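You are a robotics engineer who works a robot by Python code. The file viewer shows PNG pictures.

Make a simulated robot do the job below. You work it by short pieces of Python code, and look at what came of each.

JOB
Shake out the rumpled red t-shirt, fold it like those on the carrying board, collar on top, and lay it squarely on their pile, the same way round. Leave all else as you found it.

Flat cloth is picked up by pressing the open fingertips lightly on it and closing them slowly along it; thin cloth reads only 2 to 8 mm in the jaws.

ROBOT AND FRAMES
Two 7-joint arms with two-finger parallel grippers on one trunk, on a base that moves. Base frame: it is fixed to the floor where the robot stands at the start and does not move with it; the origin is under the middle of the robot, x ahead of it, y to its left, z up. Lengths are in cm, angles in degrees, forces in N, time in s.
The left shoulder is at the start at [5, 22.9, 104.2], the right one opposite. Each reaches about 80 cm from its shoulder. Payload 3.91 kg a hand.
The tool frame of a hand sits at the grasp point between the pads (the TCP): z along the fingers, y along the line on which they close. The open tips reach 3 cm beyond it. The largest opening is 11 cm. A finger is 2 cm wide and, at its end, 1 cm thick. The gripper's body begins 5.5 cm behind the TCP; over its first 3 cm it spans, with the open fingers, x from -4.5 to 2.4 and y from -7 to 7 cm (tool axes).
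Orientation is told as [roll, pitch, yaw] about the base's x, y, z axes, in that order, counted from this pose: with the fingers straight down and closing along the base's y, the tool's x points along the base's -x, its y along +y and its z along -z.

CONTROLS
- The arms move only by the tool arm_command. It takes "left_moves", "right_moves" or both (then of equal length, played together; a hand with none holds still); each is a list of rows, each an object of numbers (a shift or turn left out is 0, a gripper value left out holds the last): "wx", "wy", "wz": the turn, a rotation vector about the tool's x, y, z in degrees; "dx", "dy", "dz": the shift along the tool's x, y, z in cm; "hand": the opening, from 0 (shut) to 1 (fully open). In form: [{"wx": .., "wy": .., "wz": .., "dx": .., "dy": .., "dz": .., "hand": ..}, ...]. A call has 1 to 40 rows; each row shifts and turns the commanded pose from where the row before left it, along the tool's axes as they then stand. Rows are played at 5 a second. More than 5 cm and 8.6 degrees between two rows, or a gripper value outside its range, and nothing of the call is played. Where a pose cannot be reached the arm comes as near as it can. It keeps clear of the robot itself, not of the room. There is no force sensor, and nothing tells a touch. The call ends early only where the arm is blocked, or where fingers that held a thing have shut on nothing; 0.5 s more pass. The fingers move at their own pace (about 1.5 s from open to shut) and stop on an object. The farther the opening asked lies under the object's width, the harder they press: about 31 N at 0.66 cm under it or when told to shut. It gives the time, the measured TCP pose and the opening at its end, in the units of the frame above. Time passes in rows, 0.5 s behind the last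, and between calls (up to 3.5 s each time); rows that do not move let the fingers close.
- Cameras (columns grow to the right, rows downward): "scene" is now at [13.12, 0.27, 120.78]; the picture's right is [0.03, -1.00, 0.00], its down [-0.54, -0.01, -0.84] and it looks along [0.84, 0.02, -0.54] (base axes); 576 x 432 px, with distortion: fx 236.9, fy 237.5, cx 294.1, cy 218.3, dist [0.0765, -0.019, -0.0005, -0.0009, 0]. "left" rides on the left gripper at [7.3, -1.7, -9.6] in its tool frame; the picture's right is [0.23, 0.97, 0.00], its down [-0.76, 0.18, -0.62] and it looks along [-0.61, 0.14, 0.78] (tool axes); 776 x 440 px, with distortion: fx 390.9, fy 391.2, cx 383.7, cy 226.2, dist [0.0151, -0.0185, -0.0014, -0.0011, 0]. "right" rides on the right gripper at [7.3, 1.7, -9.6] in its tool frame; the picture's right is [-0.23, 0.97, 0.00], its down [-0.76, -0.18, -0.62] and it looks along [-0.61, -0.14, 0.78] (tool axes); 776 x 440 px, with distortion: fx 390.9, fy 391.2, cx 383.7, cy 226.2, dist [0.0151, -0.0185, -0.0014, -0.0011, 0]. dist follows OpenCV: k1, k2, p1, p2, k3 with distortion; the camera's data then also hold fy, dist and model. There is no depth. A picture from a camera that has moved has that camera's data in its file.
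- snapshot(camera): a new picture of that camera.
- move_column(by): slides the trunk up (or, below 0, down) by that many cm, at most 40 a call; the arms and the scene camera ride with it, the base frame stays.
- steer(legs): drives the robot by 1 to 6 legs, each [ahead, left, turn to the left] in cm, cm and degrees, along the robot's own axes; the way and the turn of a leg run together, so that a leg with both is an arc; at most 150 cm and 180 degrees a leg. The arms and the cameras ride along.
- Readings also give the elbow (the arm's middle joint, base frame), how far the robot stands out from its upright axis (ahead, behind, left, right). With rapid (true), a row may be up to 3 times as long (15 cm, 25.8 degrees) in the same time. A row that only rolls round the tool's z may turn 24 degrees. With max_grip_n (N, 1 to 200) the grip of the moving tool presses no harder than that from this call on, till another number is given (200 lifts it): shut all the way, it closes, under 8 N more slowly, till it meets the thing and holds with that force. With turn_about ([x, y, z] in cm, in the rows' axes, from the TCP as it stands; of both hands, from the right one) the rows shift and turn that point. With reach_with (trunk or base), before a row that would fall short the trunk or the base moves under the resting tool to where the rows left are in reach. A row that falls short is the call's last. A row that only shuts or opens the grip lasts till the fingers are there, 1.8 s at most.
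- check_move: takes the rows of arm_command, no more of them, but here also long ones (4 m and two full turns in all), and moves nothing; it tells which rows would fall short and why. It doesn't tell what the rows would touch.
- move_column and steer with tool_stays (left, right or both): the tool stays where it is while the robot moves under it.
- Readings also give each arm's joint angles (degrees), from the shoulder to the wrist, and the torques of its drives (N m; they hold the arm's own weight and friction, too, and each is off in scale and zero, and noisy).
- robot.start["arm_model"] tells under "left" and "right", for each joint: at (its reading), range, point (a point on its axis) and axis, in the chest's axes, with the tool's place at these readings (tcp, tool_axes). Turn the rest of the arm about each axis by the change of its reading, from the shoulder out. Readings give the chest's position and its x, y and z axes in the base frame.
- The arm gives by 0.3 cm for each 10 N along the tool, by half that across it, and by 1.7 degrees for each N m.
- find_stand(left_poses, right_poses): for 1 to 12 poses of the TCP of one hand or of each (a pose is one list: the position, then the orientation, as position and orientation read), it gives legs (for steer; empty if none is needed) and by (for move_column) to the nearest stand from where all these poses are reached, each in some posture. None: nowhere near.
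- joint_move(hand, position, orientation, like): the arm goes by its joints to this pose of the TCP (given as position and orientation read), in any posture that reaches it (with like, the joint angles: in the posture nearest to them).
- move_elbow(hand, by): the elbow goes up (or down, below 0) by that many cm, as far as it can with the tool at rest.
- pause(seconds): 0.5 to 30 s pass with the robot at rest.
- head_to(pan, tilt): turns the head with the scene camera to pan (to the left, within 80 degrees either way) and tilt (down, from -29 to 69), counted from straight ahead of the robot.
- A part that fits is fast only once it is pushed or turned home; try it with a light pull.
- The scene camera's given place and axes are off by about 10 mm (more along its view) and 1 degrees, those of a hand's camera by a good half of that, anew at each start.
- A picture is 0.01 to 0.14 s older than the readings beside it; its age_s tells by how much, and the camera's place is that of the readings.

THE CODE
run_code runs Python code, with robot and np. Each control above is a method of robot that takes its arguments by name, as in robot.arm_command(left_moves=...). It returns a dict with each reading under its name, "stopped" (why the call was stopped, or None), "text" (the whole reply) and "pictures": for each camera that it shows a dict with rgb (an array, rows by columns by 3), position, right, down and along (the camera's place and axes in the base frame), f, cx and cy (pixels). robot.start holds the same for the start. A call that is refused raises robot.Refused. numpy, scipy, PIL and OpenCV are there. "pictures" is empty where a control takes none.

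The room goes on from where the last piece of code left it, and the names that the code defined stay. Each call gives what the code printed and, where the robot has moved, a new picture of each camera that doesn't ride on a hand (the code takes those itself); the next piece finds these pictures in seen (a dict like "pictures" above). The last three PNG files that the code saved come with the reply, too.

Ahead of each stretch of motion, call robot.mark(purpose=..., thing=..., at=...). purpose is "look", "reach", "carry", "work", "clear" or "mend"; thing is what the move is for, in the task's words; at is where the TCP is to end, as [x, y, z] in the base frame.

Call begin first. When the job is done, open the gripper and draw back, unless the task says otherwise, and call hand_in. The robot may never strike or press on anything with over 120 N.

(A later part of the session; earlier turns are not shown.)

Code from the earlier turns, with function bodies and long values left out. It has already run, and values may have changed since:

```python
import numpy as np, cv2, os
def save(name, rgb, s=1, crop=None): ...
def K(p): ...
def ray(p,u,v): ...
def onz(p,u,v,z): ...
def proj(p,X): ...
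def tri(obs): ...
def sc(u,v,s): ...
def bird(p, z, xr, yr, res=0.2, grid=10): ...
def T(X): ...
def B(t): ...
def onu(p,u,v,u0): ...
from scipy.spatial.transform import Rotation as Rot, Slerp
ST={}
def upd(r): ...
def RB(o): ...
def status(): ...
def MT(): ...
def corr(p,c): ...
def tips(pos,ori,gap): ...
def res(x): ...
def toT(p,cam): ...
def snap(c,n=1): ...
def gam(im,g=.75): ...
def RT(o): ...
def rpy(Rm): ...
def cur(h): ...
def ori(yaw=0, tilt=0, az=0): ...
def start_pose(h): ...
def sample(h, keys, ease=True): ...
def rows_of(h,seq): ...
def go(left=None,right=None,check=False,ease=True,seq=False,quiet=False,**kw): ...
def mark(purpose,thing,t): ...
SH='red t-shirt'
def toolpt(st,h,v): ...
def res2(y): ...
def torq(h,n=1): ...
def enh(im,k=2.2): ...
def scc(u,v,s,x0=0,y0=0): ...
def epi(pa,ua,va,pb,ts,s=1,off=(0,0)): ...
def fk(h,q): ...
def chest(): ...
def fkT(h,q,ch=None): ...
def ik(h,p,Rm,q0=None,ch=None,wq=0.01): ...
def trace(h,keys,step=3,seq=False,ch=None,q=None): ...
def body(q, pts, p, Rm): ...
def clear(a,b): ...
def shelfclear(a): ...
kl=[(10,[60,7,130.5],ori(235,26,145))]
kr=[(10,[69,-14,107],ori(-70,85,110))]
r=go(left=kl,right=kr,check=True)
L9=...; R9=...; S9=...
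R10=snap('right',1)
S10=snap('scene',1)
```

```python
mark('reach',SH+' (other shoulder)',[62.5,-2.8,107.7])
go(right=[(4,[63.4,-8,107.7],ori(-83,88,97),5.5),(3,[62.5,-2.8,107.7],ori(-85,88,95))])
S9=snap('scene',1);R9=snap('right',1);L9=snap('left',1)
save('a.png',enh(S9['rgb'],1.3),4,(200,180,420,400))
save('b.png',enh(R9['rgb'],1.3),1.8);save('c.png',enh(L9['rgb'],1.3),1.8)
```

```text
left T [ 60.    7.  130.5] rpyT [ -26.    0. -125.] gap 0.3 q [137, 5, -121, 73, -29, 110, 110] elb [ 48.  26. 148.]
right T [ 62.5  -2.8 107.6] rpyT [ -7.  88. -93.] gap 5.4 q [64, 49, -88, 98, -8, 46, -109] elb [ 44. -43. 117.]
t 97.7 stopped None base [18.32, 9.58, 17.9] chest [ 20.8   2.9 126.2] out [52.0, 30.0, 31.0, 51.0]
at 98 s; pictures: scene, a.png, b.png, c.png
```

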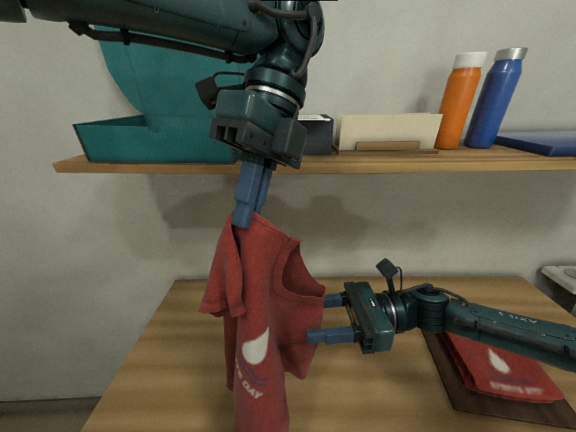

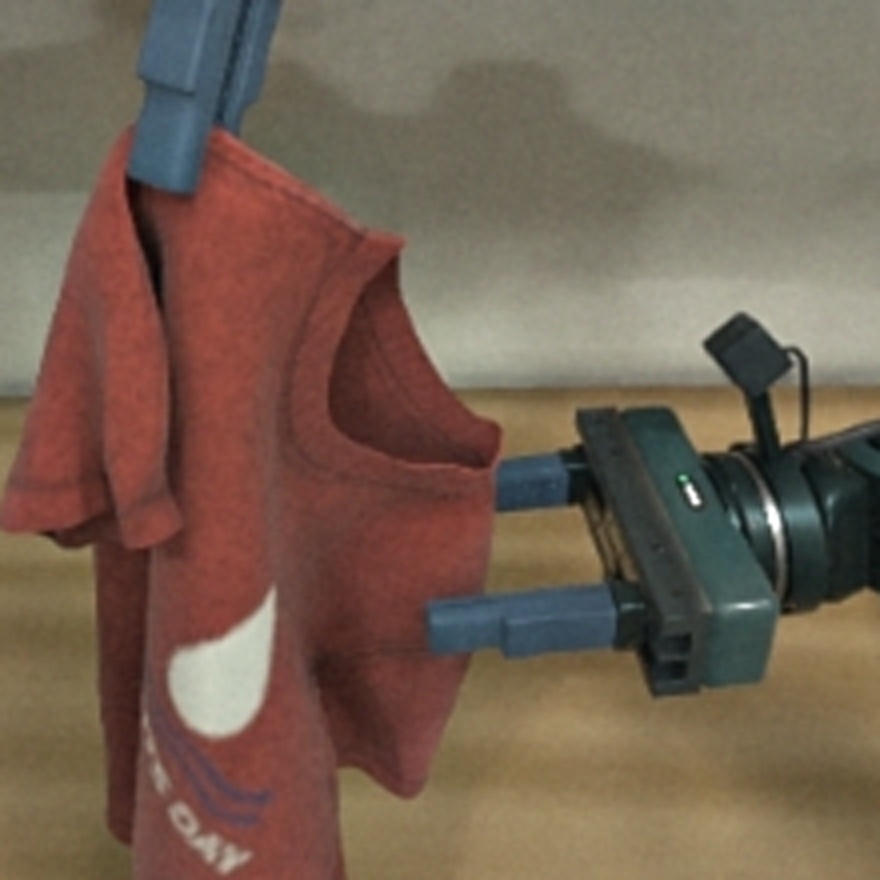

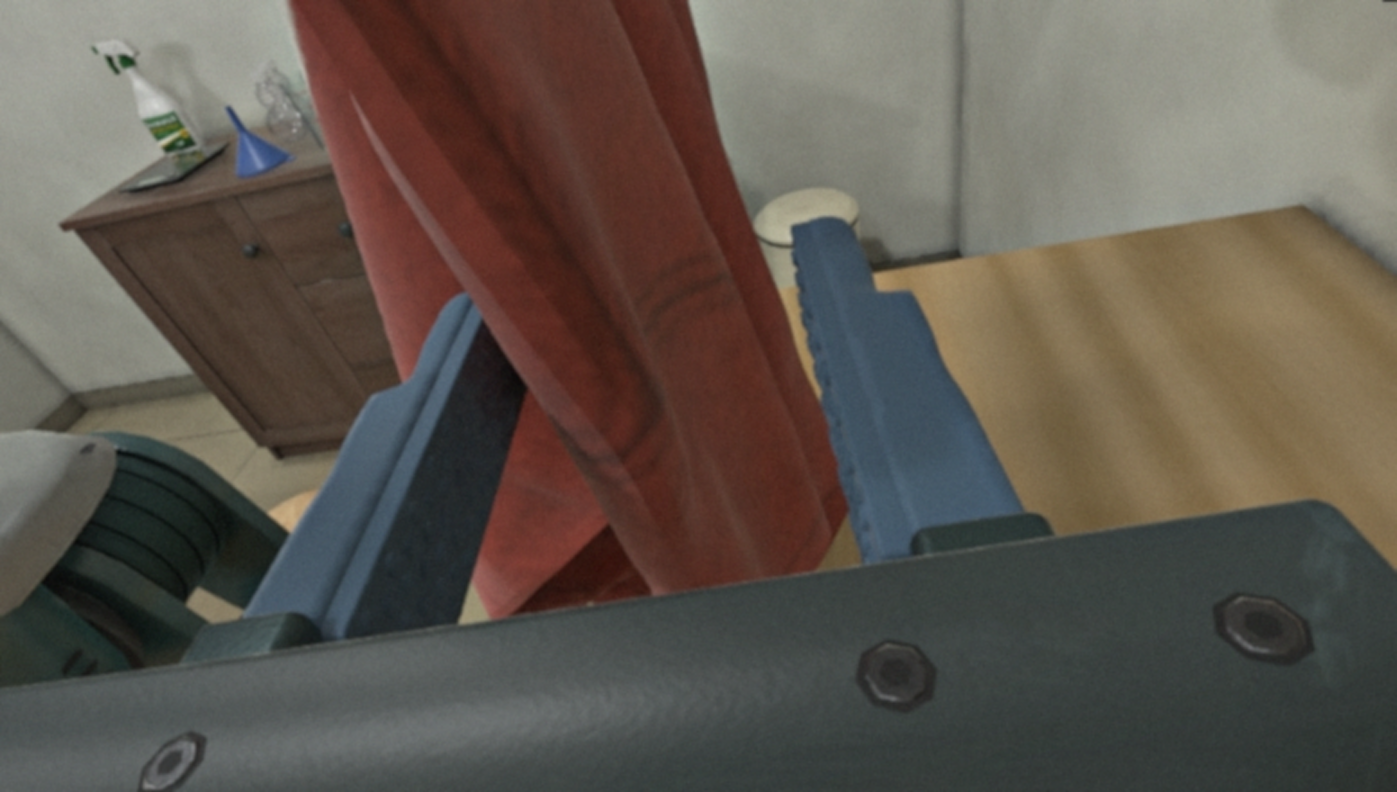

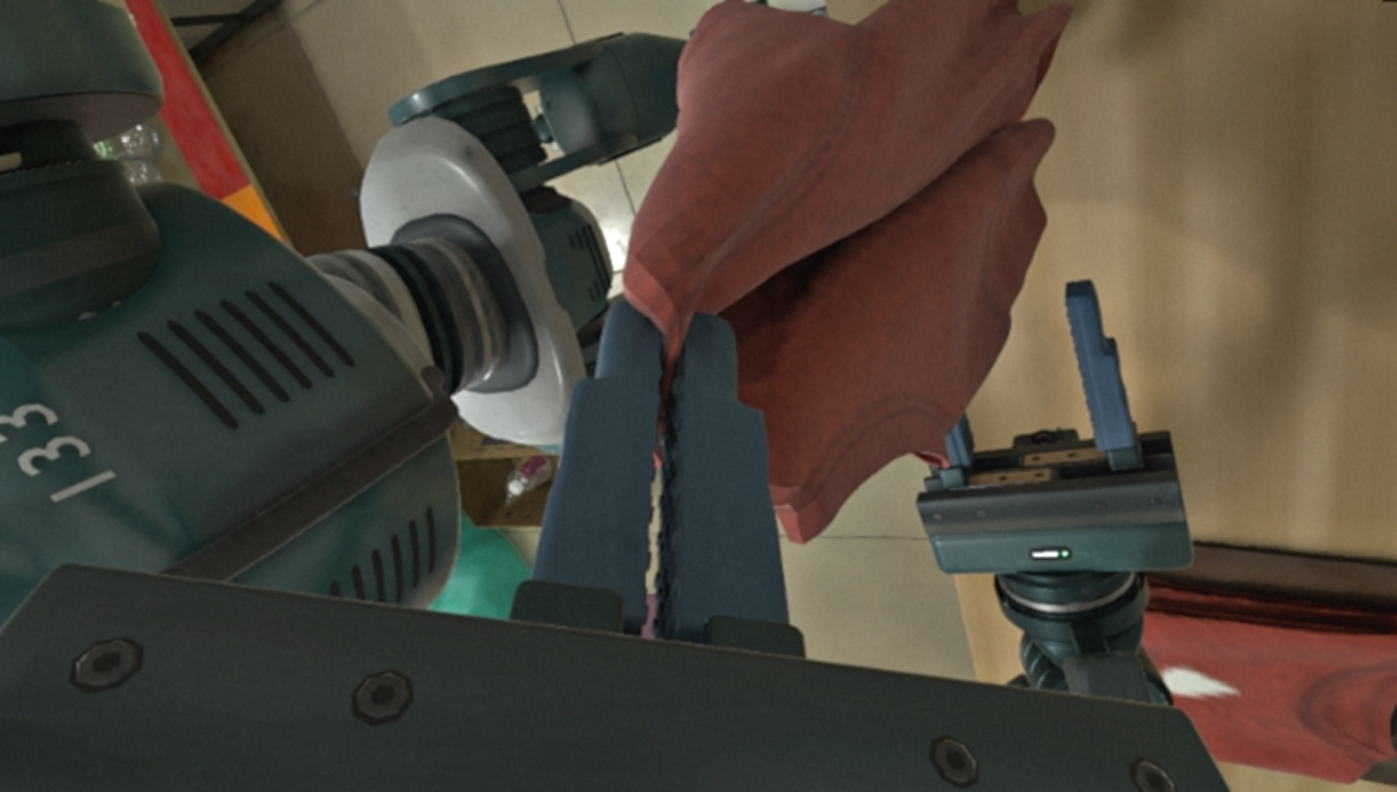

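```python
go(right=[(3,[62.1,-2.5,107.7],None,2.5),(1,None,None,0)],ease=False)
def tipp(h,d=2): p,Rm=cur(h);return p+Rm[:,2]*d
print('pinch distance',np.linalg.norm(tipp('left')-tipp('right')))
def shold(h,tilt,lean=15):
    return Rot.from_euler('y',-tilt,degrees=True).as_matrix()@ori(-90,lean,-90 if h=='left' else 90)
def hold(h,u,z,tilt,half=11.5,c=3,lean=15):
    Rm=shold(h,tilt,lean);return np.array([u,c+(half if h=='left' else -half),z])-2*Rm[:,2],Rm
kl=[(7,[61,11,129],ori(255,12,-170)),(8,*hold('left',64,125,30))]
kr=[(7,[61,-7,116],ori(-88,52,85)),(8,*hold('right',64,125,30))]
a=trace('left',kl,5);b=trace('right',kr,5);print(clear(a,b));print(shelfclear(a))
print([round(float(np.linalg.norm(x[2]+2*x[3][:,2]-y[2]-2*y[3][:,2])),1) for x,y in zip(a,b)])
go(left=kl,right=kr,check=True)
```

```text
left T [ 60.    7.  130.5] rpyT [ -26.    0. -125.] gap 0.3 q [137, 5, -121, 73, -29, 110, 110] elb [ 48.  26. 148.]
right T [ 62.1  -2.5 107.7] rpyT [ -9.  88. -94.] gap 0.24 q [64, 49, -88, 100, -8, 45, -109] elb [ 44. -43. 116.]
t 99.3 stopped None base [18.32, 9.58, 17.9] chest [ 20.8   2.8 126.2] out [52.0, 30.0, 31.0, 51.0]
pinch distance 22.655699461780845
left 4 [142, 15, -125, 85, -28, 95, 121] e0.0 elb [ 46.  32. 149.] wr [ 66.   9. 148.]
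left 9 [151, 28, -129, 103, -38, 72, 131] e0.0 elb [ 42.  39. 150.] wr [ 61.  16. 147.]
left 14 [163, 36, -140, 123, -61, 43, 151] e0.0 elb [ 36.  43. 150.] wr [ 54.  20. 143.]
right 4 [99, 57, -109, 115, -33, 34, -74] e0.0 elb [ 43. -46. 128.] wr [ 61. -23. 122.]
right 9 [132, 53, -121, 121, -56, 42, -40] e0.0 elb [ 40. -44. 139.] wr [ 57. -20. 135.]
right 14 [149, 40, -124, 121, -70, 52, -23] e0.0 elb [ 38. -39. 147.] wr [ 54. -14. 143.]
[18, 17, 16, 16, 16, 16, 15, 15, 15, 15, 15, 15, 15, 15, 14]
[7, 8, 8, 8, 8, 9, 9, 9, 10, 10, 10, 11, 11, 12, 13]
[22.6, 22.1, 21.6, 21.1, 20.7, 20.5, 20.5, 20.4, 20.4, 20.6, 21.0, 21.6, 22.2, 22.7, 23.0]
15 {'left_moves': (np.float64(0.8), np.float64(5.5)), 'right_moves': (np.float64(1.8), np.float64(5.5))} every row is in reach
at 100 s; pictures: scene
```

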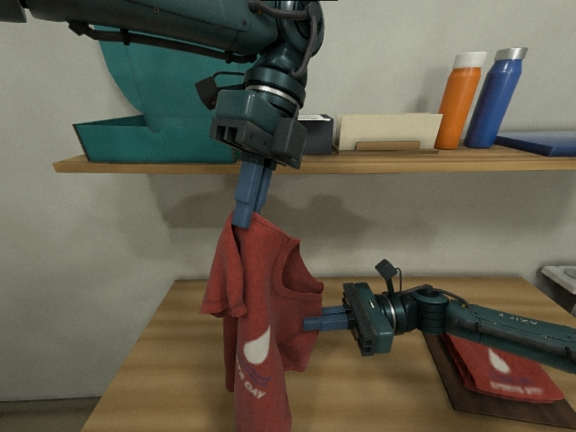

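```python
mark('work',SH+' (spread by the shoulders)',[63,-9,127])
go(left=kl,right=kr)
upd(robot.head_to(pan=0,tilt=38))
S9=snap('scene',1);R9=snap('right',1);L9=snap('left',1)
save('a.png',enh(S9['rgb'],1.3),2.5)
save('b.png',np.vstack([gam(L9['rgb']),gam(R9['rgb'])]),1.3)
print(torq('left'),torq('right'))
```

```text
left T [ 63.1  15.  126.7] rpyT [ 31. -13. -98.] gap 0.3 q [148, 46, -122, 124, -74, 57, 159] elb [ 40.  46. 145.]
right T [ 62.9  -9.  126.7] rpyT [ 31.  13. -82.] gap 0.24 q [148, 41, -122, 121, -72, 54, -22] elb [ 39. -40. 146.]
t 103.4 stopped None base [18.32, 9.58, 17.9] chest [ 20.8   2.9 126.2] out [45.0, 30.0, 51.0, 49.0]
[10.61 -3.99  6.83 -7.12 -0.35 -0.28  0.05] [10.58 -2.77  4.29 -4.49 -0.36 -0.64 -0.05]
at 105 s; pictures: scene, a.png, b.png
```

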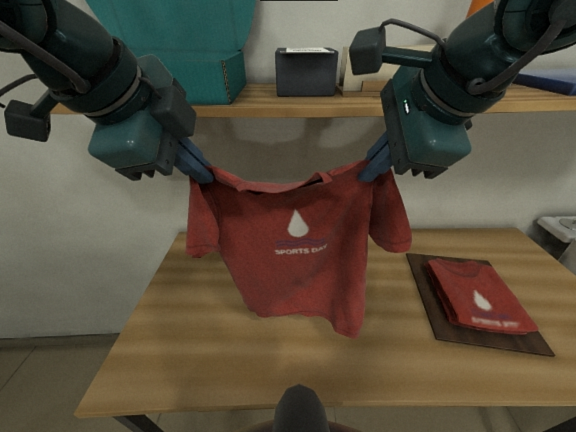

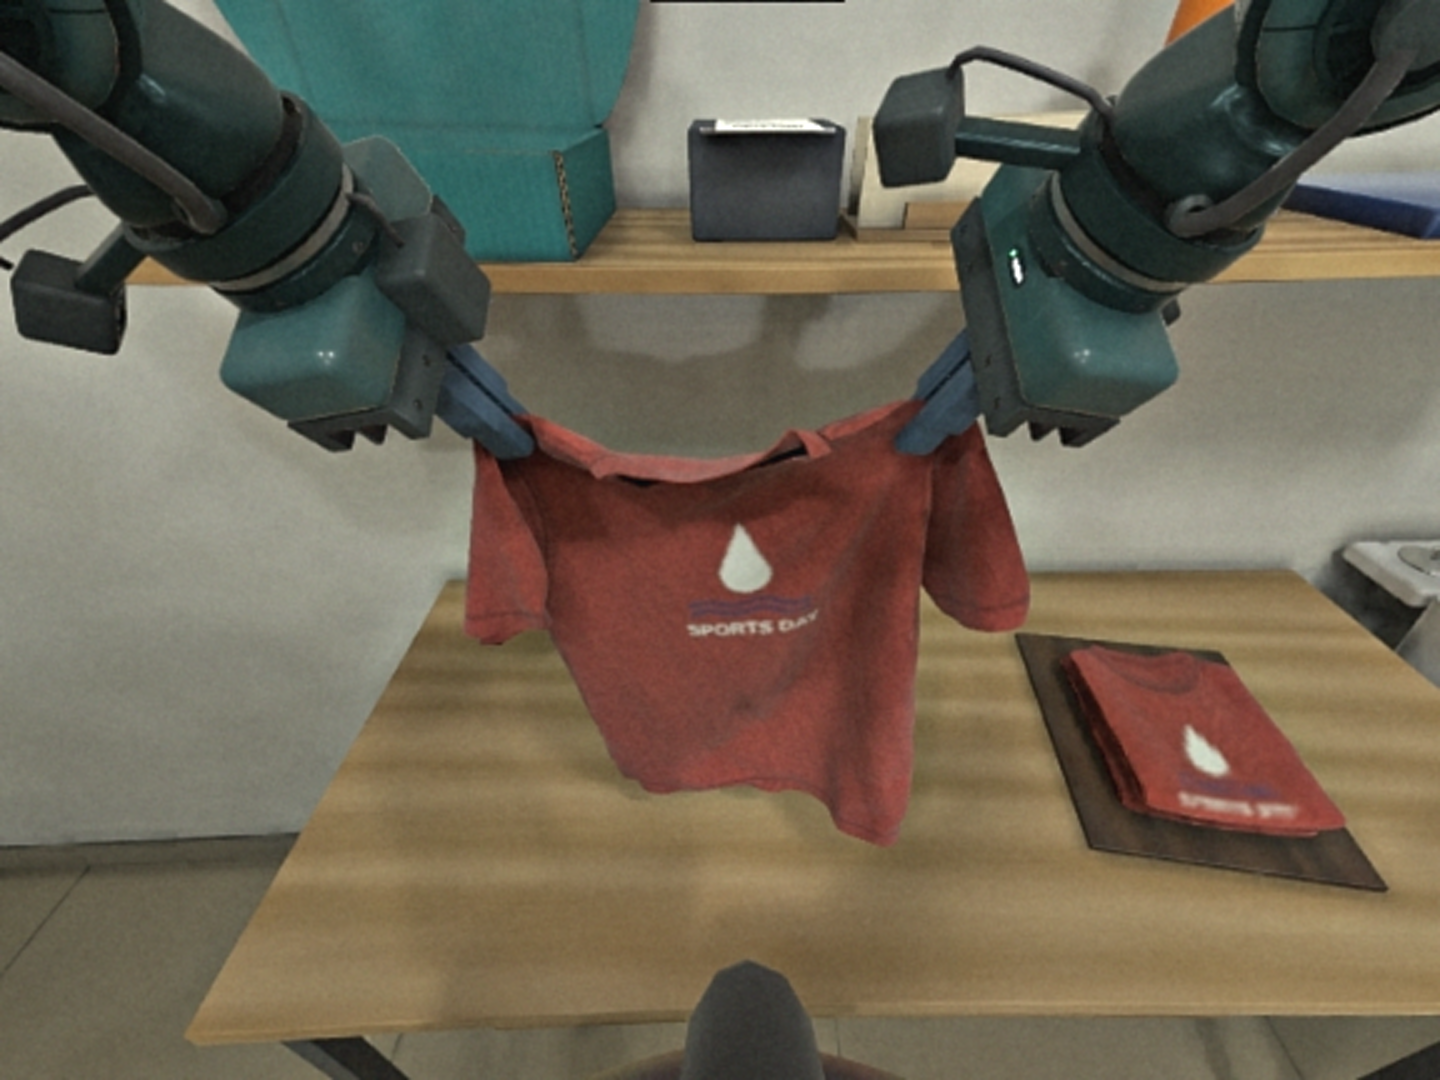

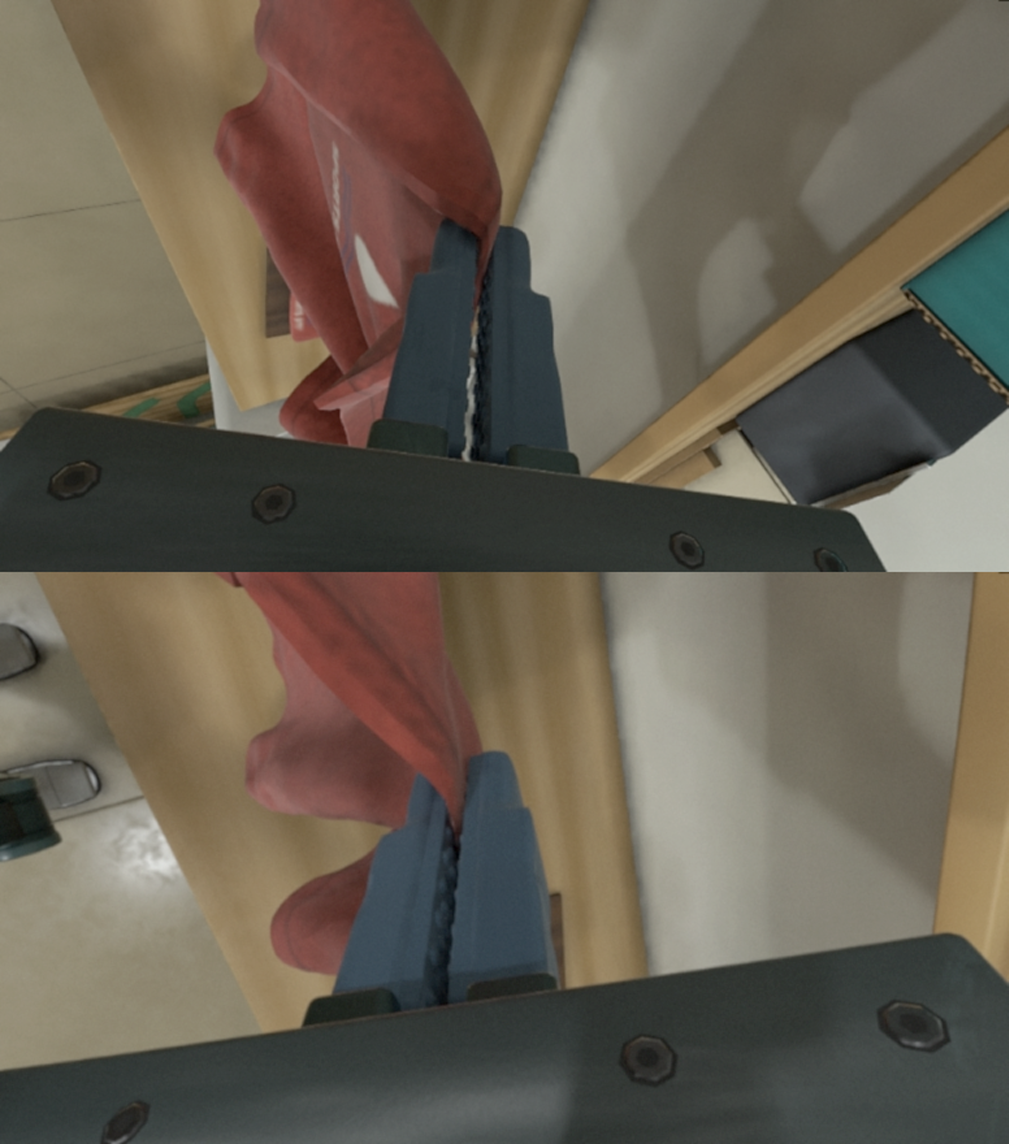

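```python
print('hem R',tri([(S9,*sc(880,845,2.5)),(L9,*sc(222,150,1.3))]), tri([(S9,*sc(880,845,2.5)),(R9,*sc(255,785-572,1.3))]))
def simulate(path,k=0.02,mu=0.5,Lc=38.,N=20,tau=0.1,delay=0.15,extra=0.8,rec=False):
    # path: rows (u,z) at 0.2 s; k: drag per cm (rho*Cd/2/sigma)
    path=np.array(path,float);tt=np.arange(len(path))*.2;dt=.002;l=Lc/N
    X=np.stack([np.full(N+1,path[0,0]),path[0,1]-l*np.arange(N+1)],1);V=np.zeros_like(X);h=path[0].copy();fr=[];mxu=0
    for s in range(int((tt[-1]+extra)/dt)):
        t=s*dt;c=np.array([np.interp(t-delay,tt,path[:,i]) for i in(0,1)]);h+=(c-h)*dt/tau
        tg=np.gradient(X,axis=0);tg/=np.linalg.norm(tg,axis=1)[:,None]+1e-9;n=np.stack([-tg[:,1],tg[:,0]],1);vn=(V*n).sum(1)
        V=V+dt*(np.array([0,-981.])-k*(np.abs(vn)*vn)[:,None]*n-0.3*V)
        Pn=X+V*dt;Pn[0]=h
        for it in range(12):
            for par in(0,1):
                i=np.arange(par,N,2);d=Pn[i+1]-Pn[i];dl=np.linalg.norm(d,axis=1)[:,None];cr=d*(1-l/dl)*.5
                Pn[i]+=cr;Pn[i+1]-=cr;Pn[0]=h
        pen=np.where(Pn[:,0]>50,80-Pn[:,1],0);m=pen>0
        du=Pn[m,0]-X[m,0];Pn[m,0]-=np.sign(du)*np.minimum(np.abs(du),mu*pen[m]);Pn[m,1]=80
        Pn[:,0]=np.minimum(Pn[:,0],104)
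        V=(Pn-X)/dt;X=Pn;mxu=max(mxu,X[-1,0])
        if s%50==0: fr.append(X.copy())
    return X,fr,mxu
def draw(frs):
    im=np.full((420,420,3),255,'u1');f=lambda p:(int((p[0]-35)*5.6),int((145-p[1])*5.6))
    cv2.line(im,f((50,79.6)),f((104,79.6)),(0,0,0),2);cv2.line(im,f((79,127.5)),f((104,127.5)),(0,0,0),2)
    for j,X in enumerate(frs):
        c=cv2.applyColorMap(np.array([[int(255*j/len(frs))]],'u1'),cv2.COLORMAP_JET)[0,0].tolist()
        cv2.polylines(im,[np.array([f(p) for p in X])],False,c,1)
    return im
cands={'A':[(53,126),(66,125),(79,121),(80,112),(77,102),(71,94),(65,88),(60,84),(56,82)],
'B':[(53,126),(63,126),(75,123),(81,116),(81,105),(76,96),(69,89),(62,85),(56,82)],
'C':[(64,125),(57,125),(52,125),(62,125),(75,123),(80,115),(78,103),(73,94),(67,88),(61,84),(56,82)]}
rows=[]
for n,p in cands.items():
    ims=[]
    for k_ in(0.0,0.02,0.05):
        X,fr,mx=simulate(p,k_);print(n,k_,'hem',X[-1].round(1),'max',round(mx,1));ims.append(draw(fr))
    rows.append(np.hstack(ims))
save('a.png',np.vstack(rows))
```

```text
hem R (array([ 59.18, -10.92,  87.29]), [0.24, 0.24]) (array([ 59.36, -11.09,  86.42]), [0.12, 0.12])
A 0.0 hem [86.1 80. ] max 93.3
A 0.02 hem [74.7 80. ] max 80.5
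A 0.05 hem [70.9 80. ] max 72.8
B 0.0 hem [82.3 80. ] max 90.5
B 0.02 hem [78.5 80. ] max 81.0
B 0.05 hem [67.1 80. ] max 73.9
C 0.0 hem [86.1 80. ] max 97.4
C 0.02 hem [70.9 80. ] max 78.7
C 0.05 hem [67.1 80. ] max 70.3
at 105 s; pictures: a.png
```

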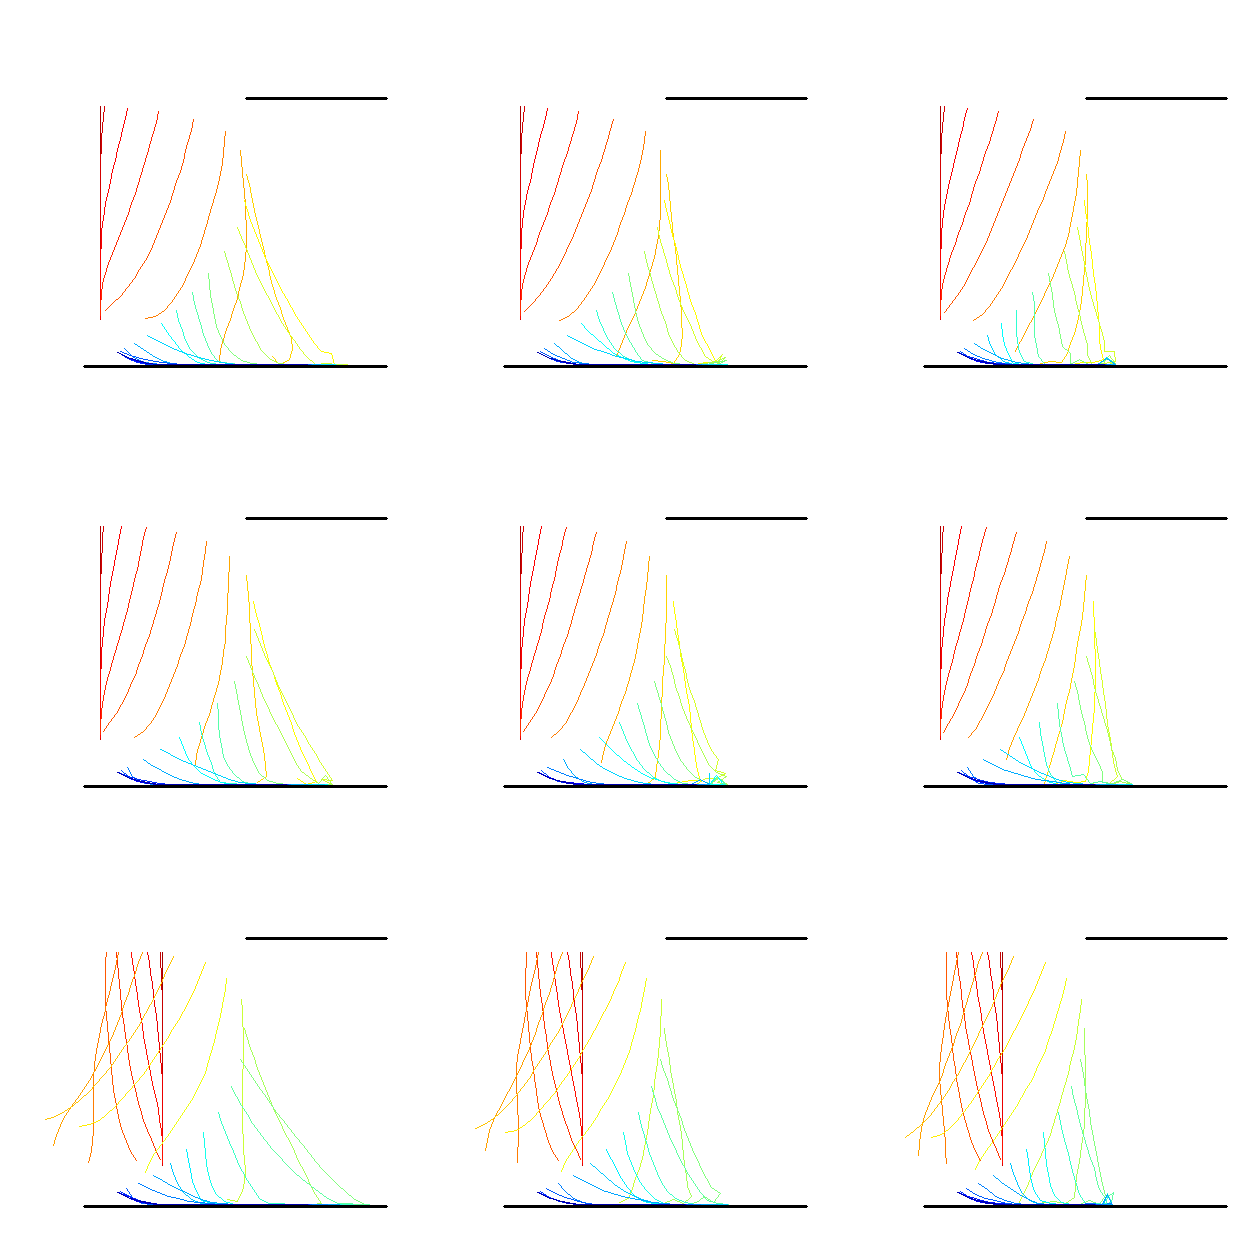

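```python
def both(path,half=12.1,lean=8,c=3):
    out={}
    for h in('left','right'): out[h]=[(*hold(h,u,z,t,half,c,lean),0.) for u,z,t in path]
    return out
mark('work',SH+' (shake out)',[53,-9,128])
k={h:[(3,*hold(h,62,127,22,12.1,3,8))] for h in('left','right')}
sq={h:sample(h,k[h]) for h in k}
b=both([(65,133,28),(60,124,15),(60,124,15),(63,133,25),(57,124,12),(57,124,12),(55,125,10),(53.5,126,8),(53,126,8)])
sq={h:sq[h]+b[h] for h in k}
ta=trace('left',sq['left'],4,True);tb=trace('right',sq['right'],4,True);print(shelfclear(ta))
r=go(left=sq['left'],right=sq['right'],seq=True,check=True)
if 'every row is in reach' in r['text']:
    go(left=sq['left'],right=sq['right'],seq=True,rapid=True)
    S9=snap('scene',1);R9=snap('right',1);L9=snap('left',1)
    save('a.png',enh(S9['rgb'],1.3),2.5)
    save('b.png',np.vstack([gam(L9['rgb']),gam(R9['rgb'])]),1.3)
    print(torq('left'),torq('right'))
```

```text
left 3 [153, 39, -117, 108, -62, 72, 151] e0.0 elb [ 39.  43. 148.] wr [ 55.  18. 151.]
left 7 [150, 43, -120, 123, -55, 71, 158] e0.0 elb [ 40.  45. 146.] wr [ 53.  18. 144.]
left 11 [154, 44, -116, 124, -47, 76, 159] e0.0 elb [ 38.  46. 147.] wr [ 50.  18. 147.]
right 3 [152, 35, -117, 106, -60, 70, -31] e0.0 elb [ 38. -37. 149.] wr [ 55. -12. 151.]
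right 7 [149, 38, -119, 120, -53, 69, -24] e0.0 elb [ 39. -38. 147.] wr [ 53. -12. 144.]
right 11 [153, 40, -116, 122, -46, 74, -23] e0.0 elb [ 37. -39. 148.] wr [ 50. -12. 147.]
[13, 13, 13, 11, 14, 14, 13, 16, 16, 18, 19, 20]
12 {'left_moves': (np.float64(10.5), np.float64(13.0)), 'right_moves': (np.float64(10.5), np.float64(13.0))} every row is in reach
left T [ 52.6  15.3 128.1] rpyT [  8.  -8. -91.] gap 0.3 q [154, 44, -116, 124, -47, 77, 160] elb [ 38.  46. 147.]
right T [ 52.7  -9.3 128. ] rpyT [  8.   8. -89.] gap 0.24 q [151, 40, -114, 122, -47, 75, -22] elb [ 37. -39. 148.]
t 107.8 stopped None base [18.32, 9.58, 17.9] chest [ 20.8   2.8 126.2] out [37.0, 30.0, 50.0, 48.0]
[ 7.96 -4.01  5.17 -7.58 -0.23 -0.08  0.11] [ 8.83 -1.98  3.5  -4.38 -0.17 -0.39 -0.03]
at 110 s; pictures: scene, a.png, b.png
```

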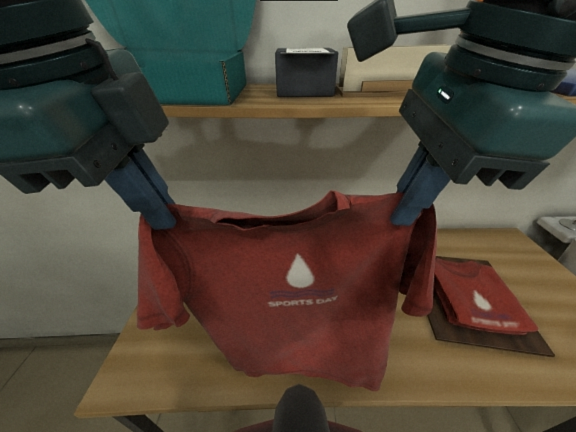

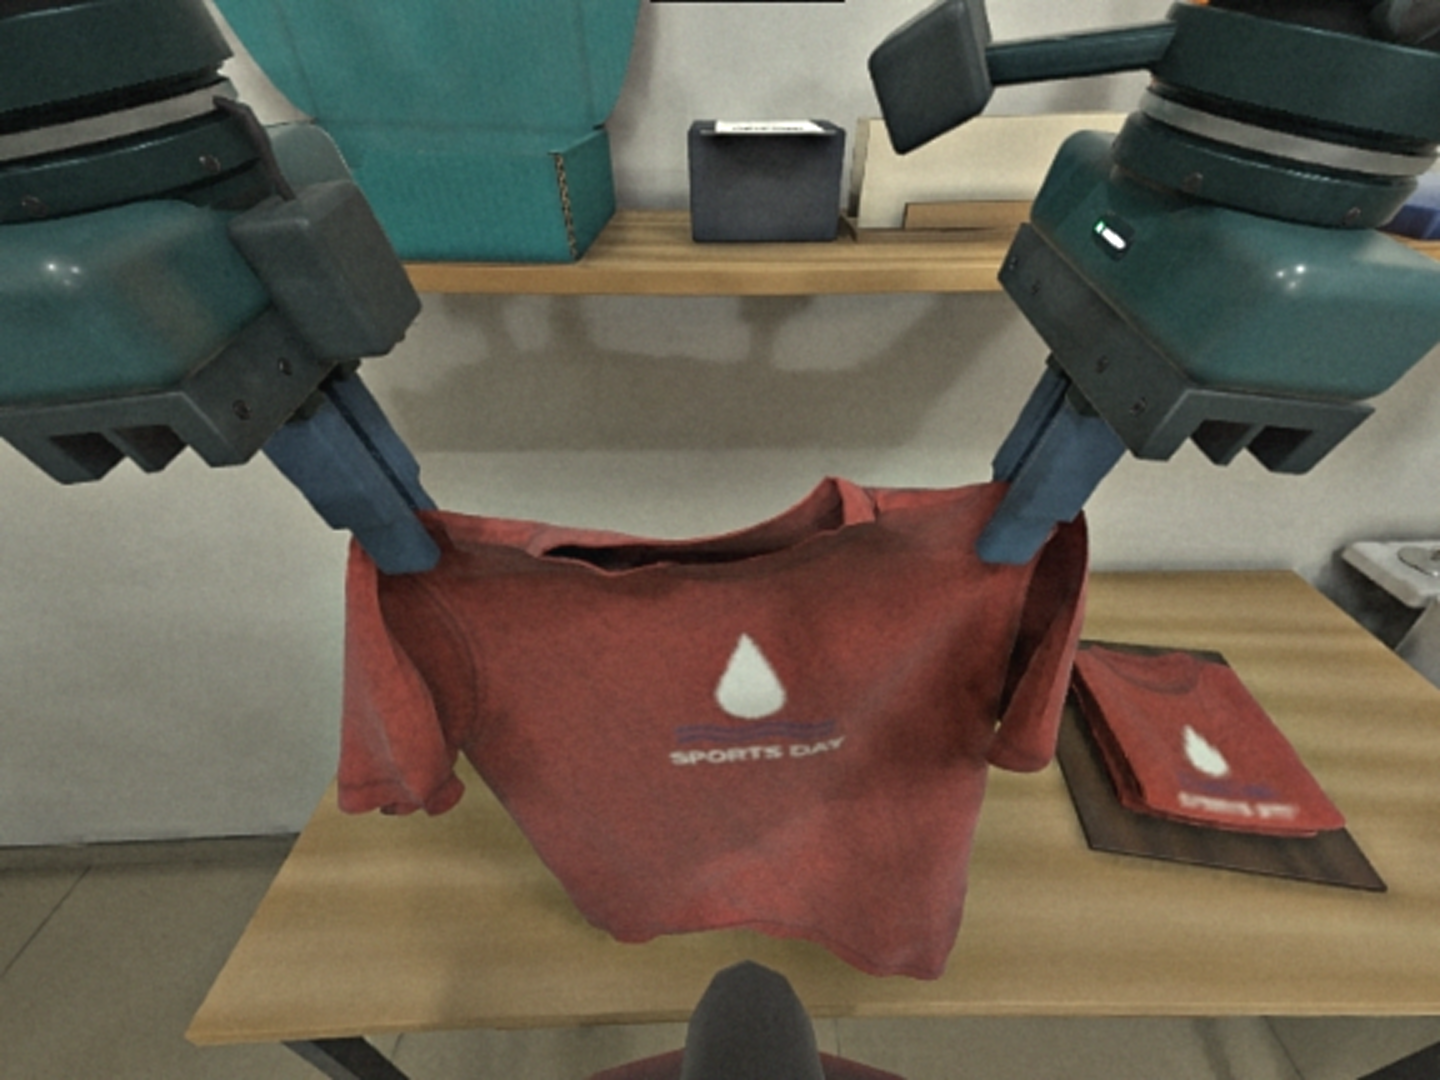

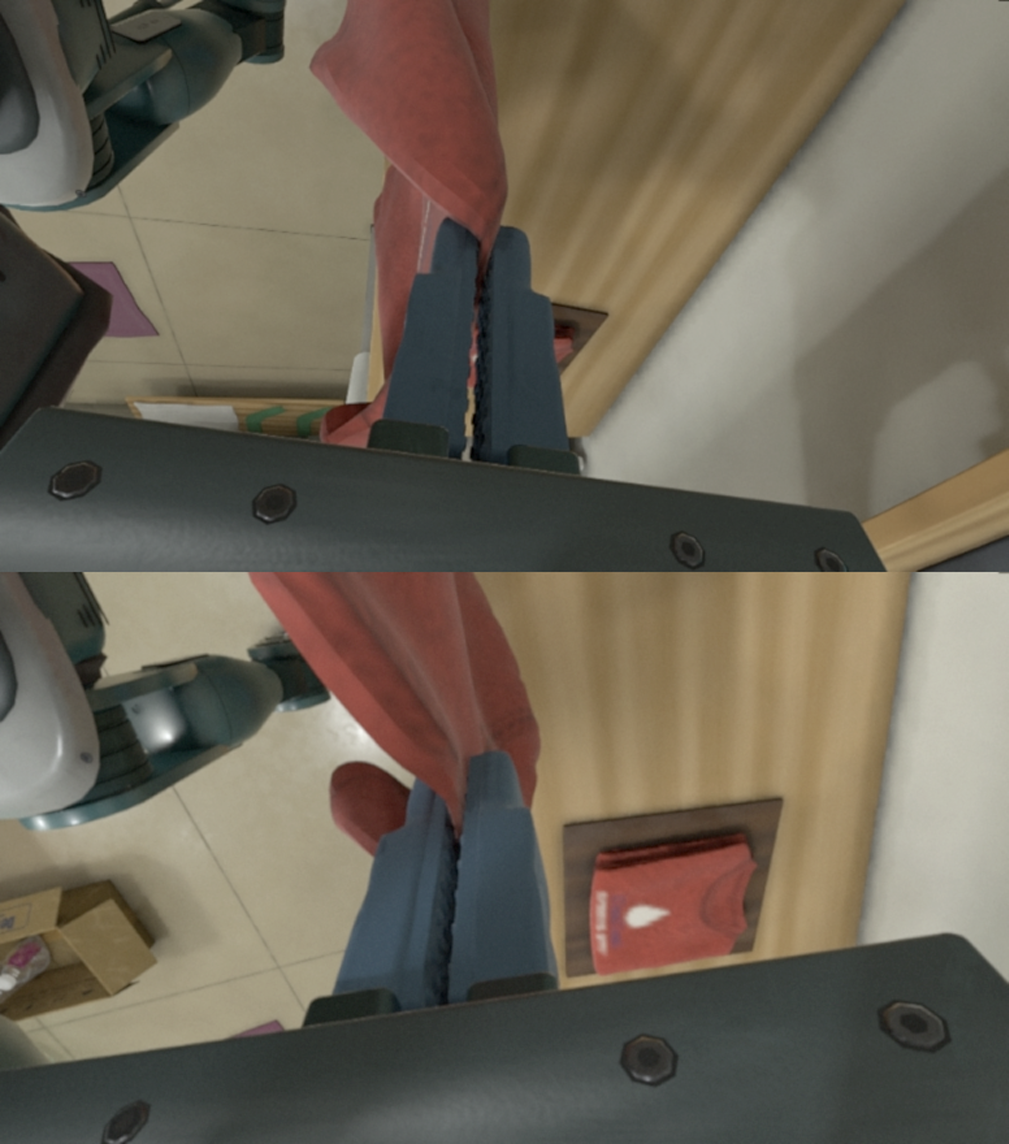

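```python
tail=[(75,104),(71,97),(66,92),(62,88.5),(58,86.5)]
cands={'A':[(53,126),(66,125),(79,122),(82,120),(80,112)]+tail,
'B':[(53,126),(67,124),(81,121),(82,120),(81.5,117),(79,110)]+tail,
'C':[(53,126),(57,126),(69,124),(82,121),(82,120),(80,114)]+tail}
rows=[]
for n,p in cands.items():
    ims=[]
    for k_ in(0.0,0.012,0.025):
        X,fr,mx=simulate(p,k_,extra=.4);print(n,k_,'hem',X[-1].round(1),'max',round(mx,1));ims.append(draw(fr))
    rows.append(np.hstack(ims))
save('a.png',np.vstack(rows))
```

```text
A 0.0 hem [88.5 80. ] max 104.0
A 0.012 hem [92. 80.] max 99.4
A 0.025 hem [94. 80.] max 95.9
B 0.0 hem [83.3 80. ] max 104.0
B 0.012 hem [88. 80.] max 101.0
B 0.025 hem [90.2 80. ] max 97.1
C 0.0 hem [83.5 80. ] max 104.0
C 0.012 hem [91.9 80. ] max 100.5
C 0.025 hem [93.8 80. ] max 97.1
at 110 s; pictures: a.png
```

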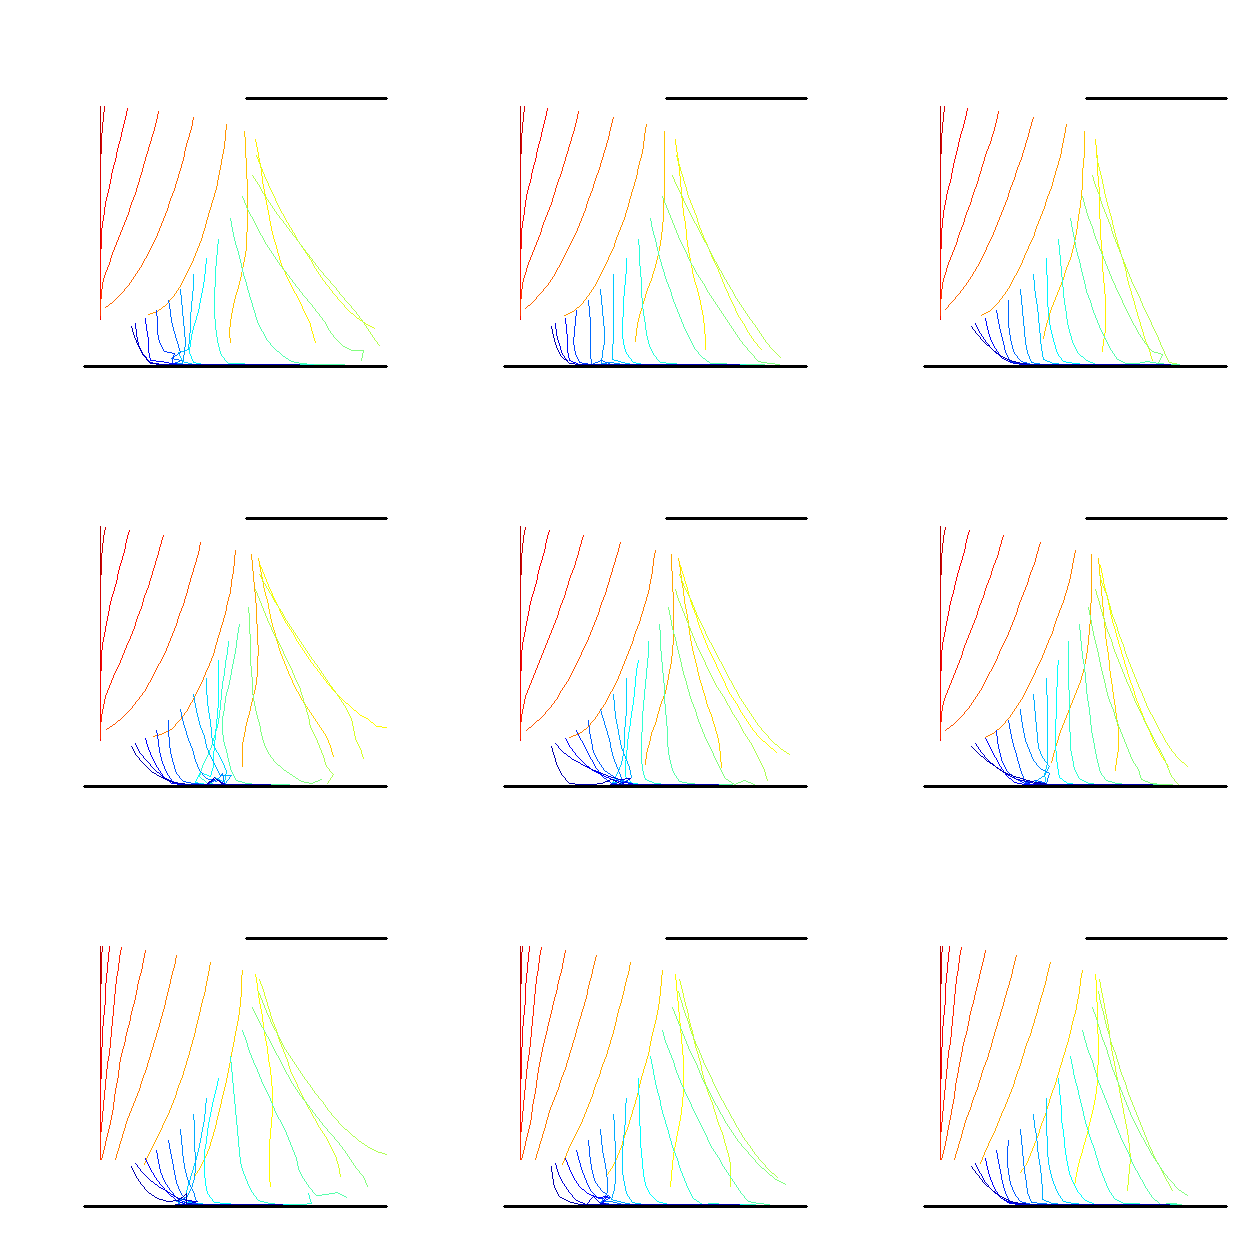

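```python
path=[(66,125,27),(78,122,50),(80.5,120,66),(79,112,66),(74,104,60),(69.5,97,55),(65,92.5,50),(61,89.5,47),(57,87.5,45)]
for k_ in(0.0,0.012,0.025):
    X,fr,mx=simulate([(53,126)]+[p[:2] for p in path],k_,extra=.4);print(k_,'hem',X[-1].round(1),'max',round(mx,1))
sq=both(path,12.1,10)
ta=trace('left',sq['left'],1,True);tb=trace('right',sq['right'],3,True);print(shelfclear(ta),shelfclear(tb))
print([ (p+Rm@np.array([0,s*7,-5.5])).round(1) for p,Rm,g in sq['left'][:4] for s in (1,)])
r=go(left=sq['left'],right=sq['right'],seq=True,check=True)
```

```text
0.0 hem [87.2 80. ] max 102.5
0.012 hem [91.1 80. ] max 97.7
0.025 hem [92.7 80. ] max 94.2
left 0 [147, 41, -123, 117, -71, 62, 156] e0.0 elb [ 41.  44. 146.] wr [ 57.  19. 143.]
left 1 [131, 40, -123, 112, -112, 49, 171] e0.0 elb [ 46.  44. 142.] wr [ 62.  19. 135.]
left 2 [96, 47, -93, 115, -149, 62, 171] e0.1 elb [ 50.  46. 129.] wr [ 62.  19. 128.]
left 3 [76, 48, -84, 118, -163, 63, 171] e0.2 elb [ 49.  47. 121.] wr [ 60.  19. 121.]
left 4 [66, 49, -84, 122, -163, 65, 171] e1.4 elb [ 47.  47. 118.] wr [ 57.  19. 116.]
left 5 [58, 50, -85, 123, -163, 65, 171] e2.5 elb [ 45.  48. 115.] wr [ 55.  19. 112.]
left 6 [51, 51, -84, 125, -163, 65, 171] e3.1 elb [ 44.  48. 113.] wr [ 52.  19. 109.]
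left 7 [46, 51, -84, 127, -163, 66, 171] e3.8 elb [ 42.  48. 112.] wr [ 50.  19. 107.]
left 8 [41, 52, -84, 129, -163, 67, 171] e4.7 elb [ 41.  48. 111.] wr [ 47.  20. 106.]
right 2 [118, 37, -120, 112, -147, 51, 10] e0.0 elb [ 48. -38. 138.] wr [ 62. -13. 128.]
right 5 [104, 24, -139, 121, -163, 61, 39] e2.0 elb [ 53. -33. 132.] wr [ 54. -11. 111.]
right 8 [92, 13, -146, 127, -163, 75, 53] e3.1 elb [ 55. -27. 125.] wr [ 44.  -9. 104.]
[10, 2, 2, 7, 15, 23, 28, 31, 33] [10, 2, 2, 7, 15, 21, 19, 19, 19]
[array([ 68.9,  16.4, 134.8]), array([ 76.8,  16.4, 132.1]), array([ 76.6,  16.4, 129.4]), array([ 75.1,  16.4, 121.4])]
9 {'left_moves': (np.float64(12.5), np.float64(23.0)), 'right_moves': (np.float64(12.5), np.float64(23.0))} left hand would fall short: row 5, 6, 7, 8, 9 (row 5: joint 5, 7 at its end (1 is at the shoulder); short by 8.2 cm and 5.0 degrees; another posture of the arm reaches the last pose; with reach_with the robot looks for a place from which the rows are in reach)
right hand would fall short: row 5, 6, 7, 8, 9 (row 5: joint 5 at its end (1 is at the shoulder); short by 6.7 cm and 4.0 degrees; another posture of the arm reaches the last pose; with reach_with the robot looks for a place from which the rows are in reach)
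at 111 s; pictures: scene
```

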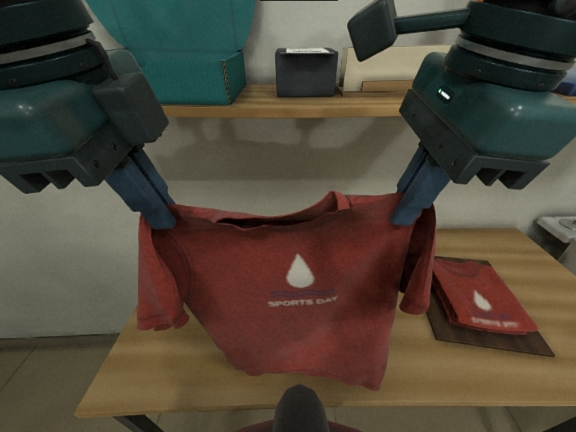

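```python
def tr2(h,sq,dz,q0=None):
    ch=(chest()[0]+[0,0,dz],chest()[1]);q=np.array(ST[h+'_joint angles'],float)
    p0,R0_=cur(h)
    for f in np.linspace(0,1,6)[1:]: q,e=ik(h,p0,R0_,q,(chest()[0]+[0,0,dz*f],ch[1]))
    out=[(q.round().astype(int).tolist(),round(e,1))]
    for p,Rm,g in sq: q,e=ik(h,p,Rm,q,ch);out.append((q.round().astype(int).tolist(),round(float(e),1)))
    return out
path=[(66,125,27),(77,122,48),(80,120,62),(78.5,112,56),(74,104,42),(69.5,97,32),(65,92.5,27),(61,89.5,24),(57,87.5,22),(54,82,22)]
for dz in(-10,-16):
  for lean in(10,18):
    sq=both(path,12.1,lean)
    for h in sq:
        o=tr2(h,sq[h],dz);print(dz,lean,h,'err',max(x[1] for x in o),'q5',[x[0][4] for x in o],'q7',[x[0][6] for x in o],'q6',[x[0][5] for x in o],'q1',[x[0][0] for x in o][:3])
```

```text
-10 10 left err 0.0 q5 [-38, -59, -88, -119, -126, -119, -119, -125, -130, -136, -150] q7 [154, 147, 155, 171, 171, 171, 171, 171, 171, 171, 171] q6 [91, 74, 53, 51, 58, 60, 65, 72, 78, 84, 81] q1 [158, 152, 144]
-10 10 right err 0.0 q5 [-38, -59, -87, -118, -124, -115, -114, -119, -125, -131, -146] q7 [-27, -35, -26, -7, 0, -2, 0, 7, 13, 19, 27] q6 [90, 73, 51, 46, 47, 47, 47, 48, 50, 54, 58] q1 [156, 149, 142]
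-10 18 left err 0.1 q5 [-38, -57, -84, -116, -123, -115, -115, -121, -127, -133, -147] q7 [154, 143, 147, 165, 171, 170, 171, 171, 171, 171, 171] q6 [91, 70, 47, 41, 42, 43, 46, 54, 60, 66, 65] q1 [158, 150, 141]
-10 18 right err 0.0 q5 [-38, -57, -83, -115, -123, -114, -114, -120, -127, -134, -150] q7 [-27, -38, -34, -15, -8, -9, -7, -1, 5, 11, 18] q6 [90, 69, 46, 39, 40, 41, 40, 42, 44, 47, 50] q1 [156, 147, 139]
-16 10 left err 0.3 q5 [-35, -55, -79, -105, -111, -102, -103, -112, -119, -125, -139] q7 [151, 142, 146, 163, 170, 170, 171, 171, 171, 171, 171] q6 [99, 82, 58, 48, 48, 50, 56, 72, 83, 92, 90] q1 [160, 154, 147]
-16 10 right err 0.0 q5 [-35, -54, -78, -104, -110, -101, -100, -104, -110, -116, -134] q7 [-30, -40, -35, -18, -10, -11, -8, -1, 7, 14, 25] q6 [98, 81, 57, 46, 46, 48, 48, 48, 49, 52, 57] q1 [158, 151, 145]
-16 18 left err 0.4 q5 [-35, -52, -75, -101, -108, -101, -100, -107, -114, -120, -135] q7 [151, 139, 140, 155, 163, 162, 166, 171, 171, 171, 171] q6 [99, 78, 53, 41, 41, 43, 43, 48, 61, 71, 71] q1 [160, 152, 144]
-16 18 right err 0.0 q5 [-35, -52, -74, -100, -107, -99, -99, -105, -112, -119, -138] q7 [-30, -42, -42, -26, -18, -18, -15, -7, 0, 7, 17] q6 [98, 77, 52, 40, 39, 42, 42, 42, 43, 46, 50] q1 [158, 149, 142]
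at 111 s; pictures: none, as the robot has not moved
```

```python
mark('work',SH+' (lay out face down)',[52.7,-9.3,128])
upd(robot.move_column(by=-16,tool_stays='both'));status()
def hold(h,u,z,tilt,half=12.1,c=3,lean=15,toe=0):
    Rm=shold(h,tilt,lean)@Rot.from_euler('z',toe if h=='left' else -toe,degrees=True).as_matrix()
    return np.array([u,c+(half if h=='left' else -half),z])-2*Rm[:,2],Rm
def both(path,half=12.1,c=3):
    return {h:[(*hold(h,u,z,t,half,c,le,to),0.) for u,z,t,le,to in path] for h in('left','right')}
path=[(66,125,27,11,5),(77,122,48,13,10),(80,120,63,14,14),(78.5,112,58,14,16),(74,104,46,14,16),(69.5,97,38,14,16),(65,92.5,33,14,16),(61,89.5,30,14,16),(57,87.5,30,14,16)]
sq=both(path)
ta=trace('left',sq['left'],1,True);tb=trace('right',sq['right'],3,True);print(shelfclear(ta),shelfclear(tb))
for h in sq: print([ max((p+Rm@np.array([xx,7,-5.5])).round(1).tolist() for xx in(-4.5,2.4)) for p,Rm,g in sq[h][:4]])
r=go(left=sq['left'],right=sq['right'],seq=True,check=True)
```

```text
left T [ 52.6  15.4 128.1] rpyT [  8.  -8. -91.] gap 0.3 q [160, 36, -108, 96, -35, 99, 151] elb [ 36.  42. 135.]
right T [ 52.7  -9.3 128.1] rpyT [  8.   8. -89.] gap 0.24 q [158, 33, -106, 94, -35, 98, -30] elb [ 35. -36. 135.]
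t 114.0 stopped None base [18.32, 9.58, 17.9] chest [ 20.8   2.9 110.5] out [37.0, 30.0, 47.0, 45.0]
left 0 [153, 36, -112, 92, -55, 81, 137] e0.0 elb [ 40.  42. 134.] wr [ 57.  19. 143.]
left 1 [145, 37, -117, 96, -79, 57, 134] e0.0 elb [ 42.  42. 131.] wr [ 62.  20. 136.]
left 2 [140, 40, -119, 105, -107, 45, 147] e0.0 elb [ 43.  44. 129.] wr [ 62.  20. 129.]
left 3 [135, 43, -122, 112, -115, 45, 154] e0.0 elb [ 45.  45. 127.] wr [ 61.  20. 123.]
left 4 [132, 44, -125, 119, -111, 47, 156] e0.0 elb [ 45.  46. 125.] wr [ 59.  20. 118.]
left 5 [128, 45, -128, 126, -115, 47, 163] e0.0 elb [ 46.  46. 123.] wr [ 57.  20. 113.]
left 6 [124, 47, -129, 133, -120, 49, 169] e0.0 elb [ 46.  47. 122.] wr [ 54.  20. 110.]
left 7 [112, 51, -122, 139, -125, 57, 171] e0.0 elb [ 47.  48. 117.] wr [ 51.  20. 107.]
left 8 [99, 54, -113, 143, -130, 65, 171] e1.1 elb [ 47.  49. 113.] wr [ 48.  20. 105.]
right 2 [138, 36, -118, 102, -106, 43, -34] e0.0 elb [ 43. -37. 129.] wr [ 62. -14. 129.]
right 5 [126, 41, -126, 123, -114, 46, -18] e0.0 elb [ 45. -40. 124.] wr [ 57. -14. 113.]
right 8 [114, 43, -129, 143, -134, 56, 3] e0.1 elb [ 47. -41. 119.] wr [ 47. -14. 105.]
[10, 3, 3, 6, 13, 20, 26, 29, 31] [10, 3, 2, 6, 13, 20, 25, 28, 28]
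[[69.2, 18.3, 134.5], [76.7, 17.9, 132.1], [77.0, 17.5, 129.8], [76.3, 17.3, 122.1]]
[[69.6, -14.3, 134.2], [77.2, -13.9, 132.1], [77.7, -13.5, 130.0], [77.0, -13.2, 122.3]]
9 {'left_moves': (np.float64(12.6), np.float64(22.7)), 'right_moves': (np.float64(12.5), np.float64(22.7))} left hand would fall short: row 9 (row 9: joint 4, 7 at its end (1 is at the shoulder); short by 1.3 cm and 0.0 degrees; the last pose is in reach with the trunk moved by 5.0 cm; with reach_with the robot looks for a place from which the rows are in reach)
at 115 s; pictures: scene
```

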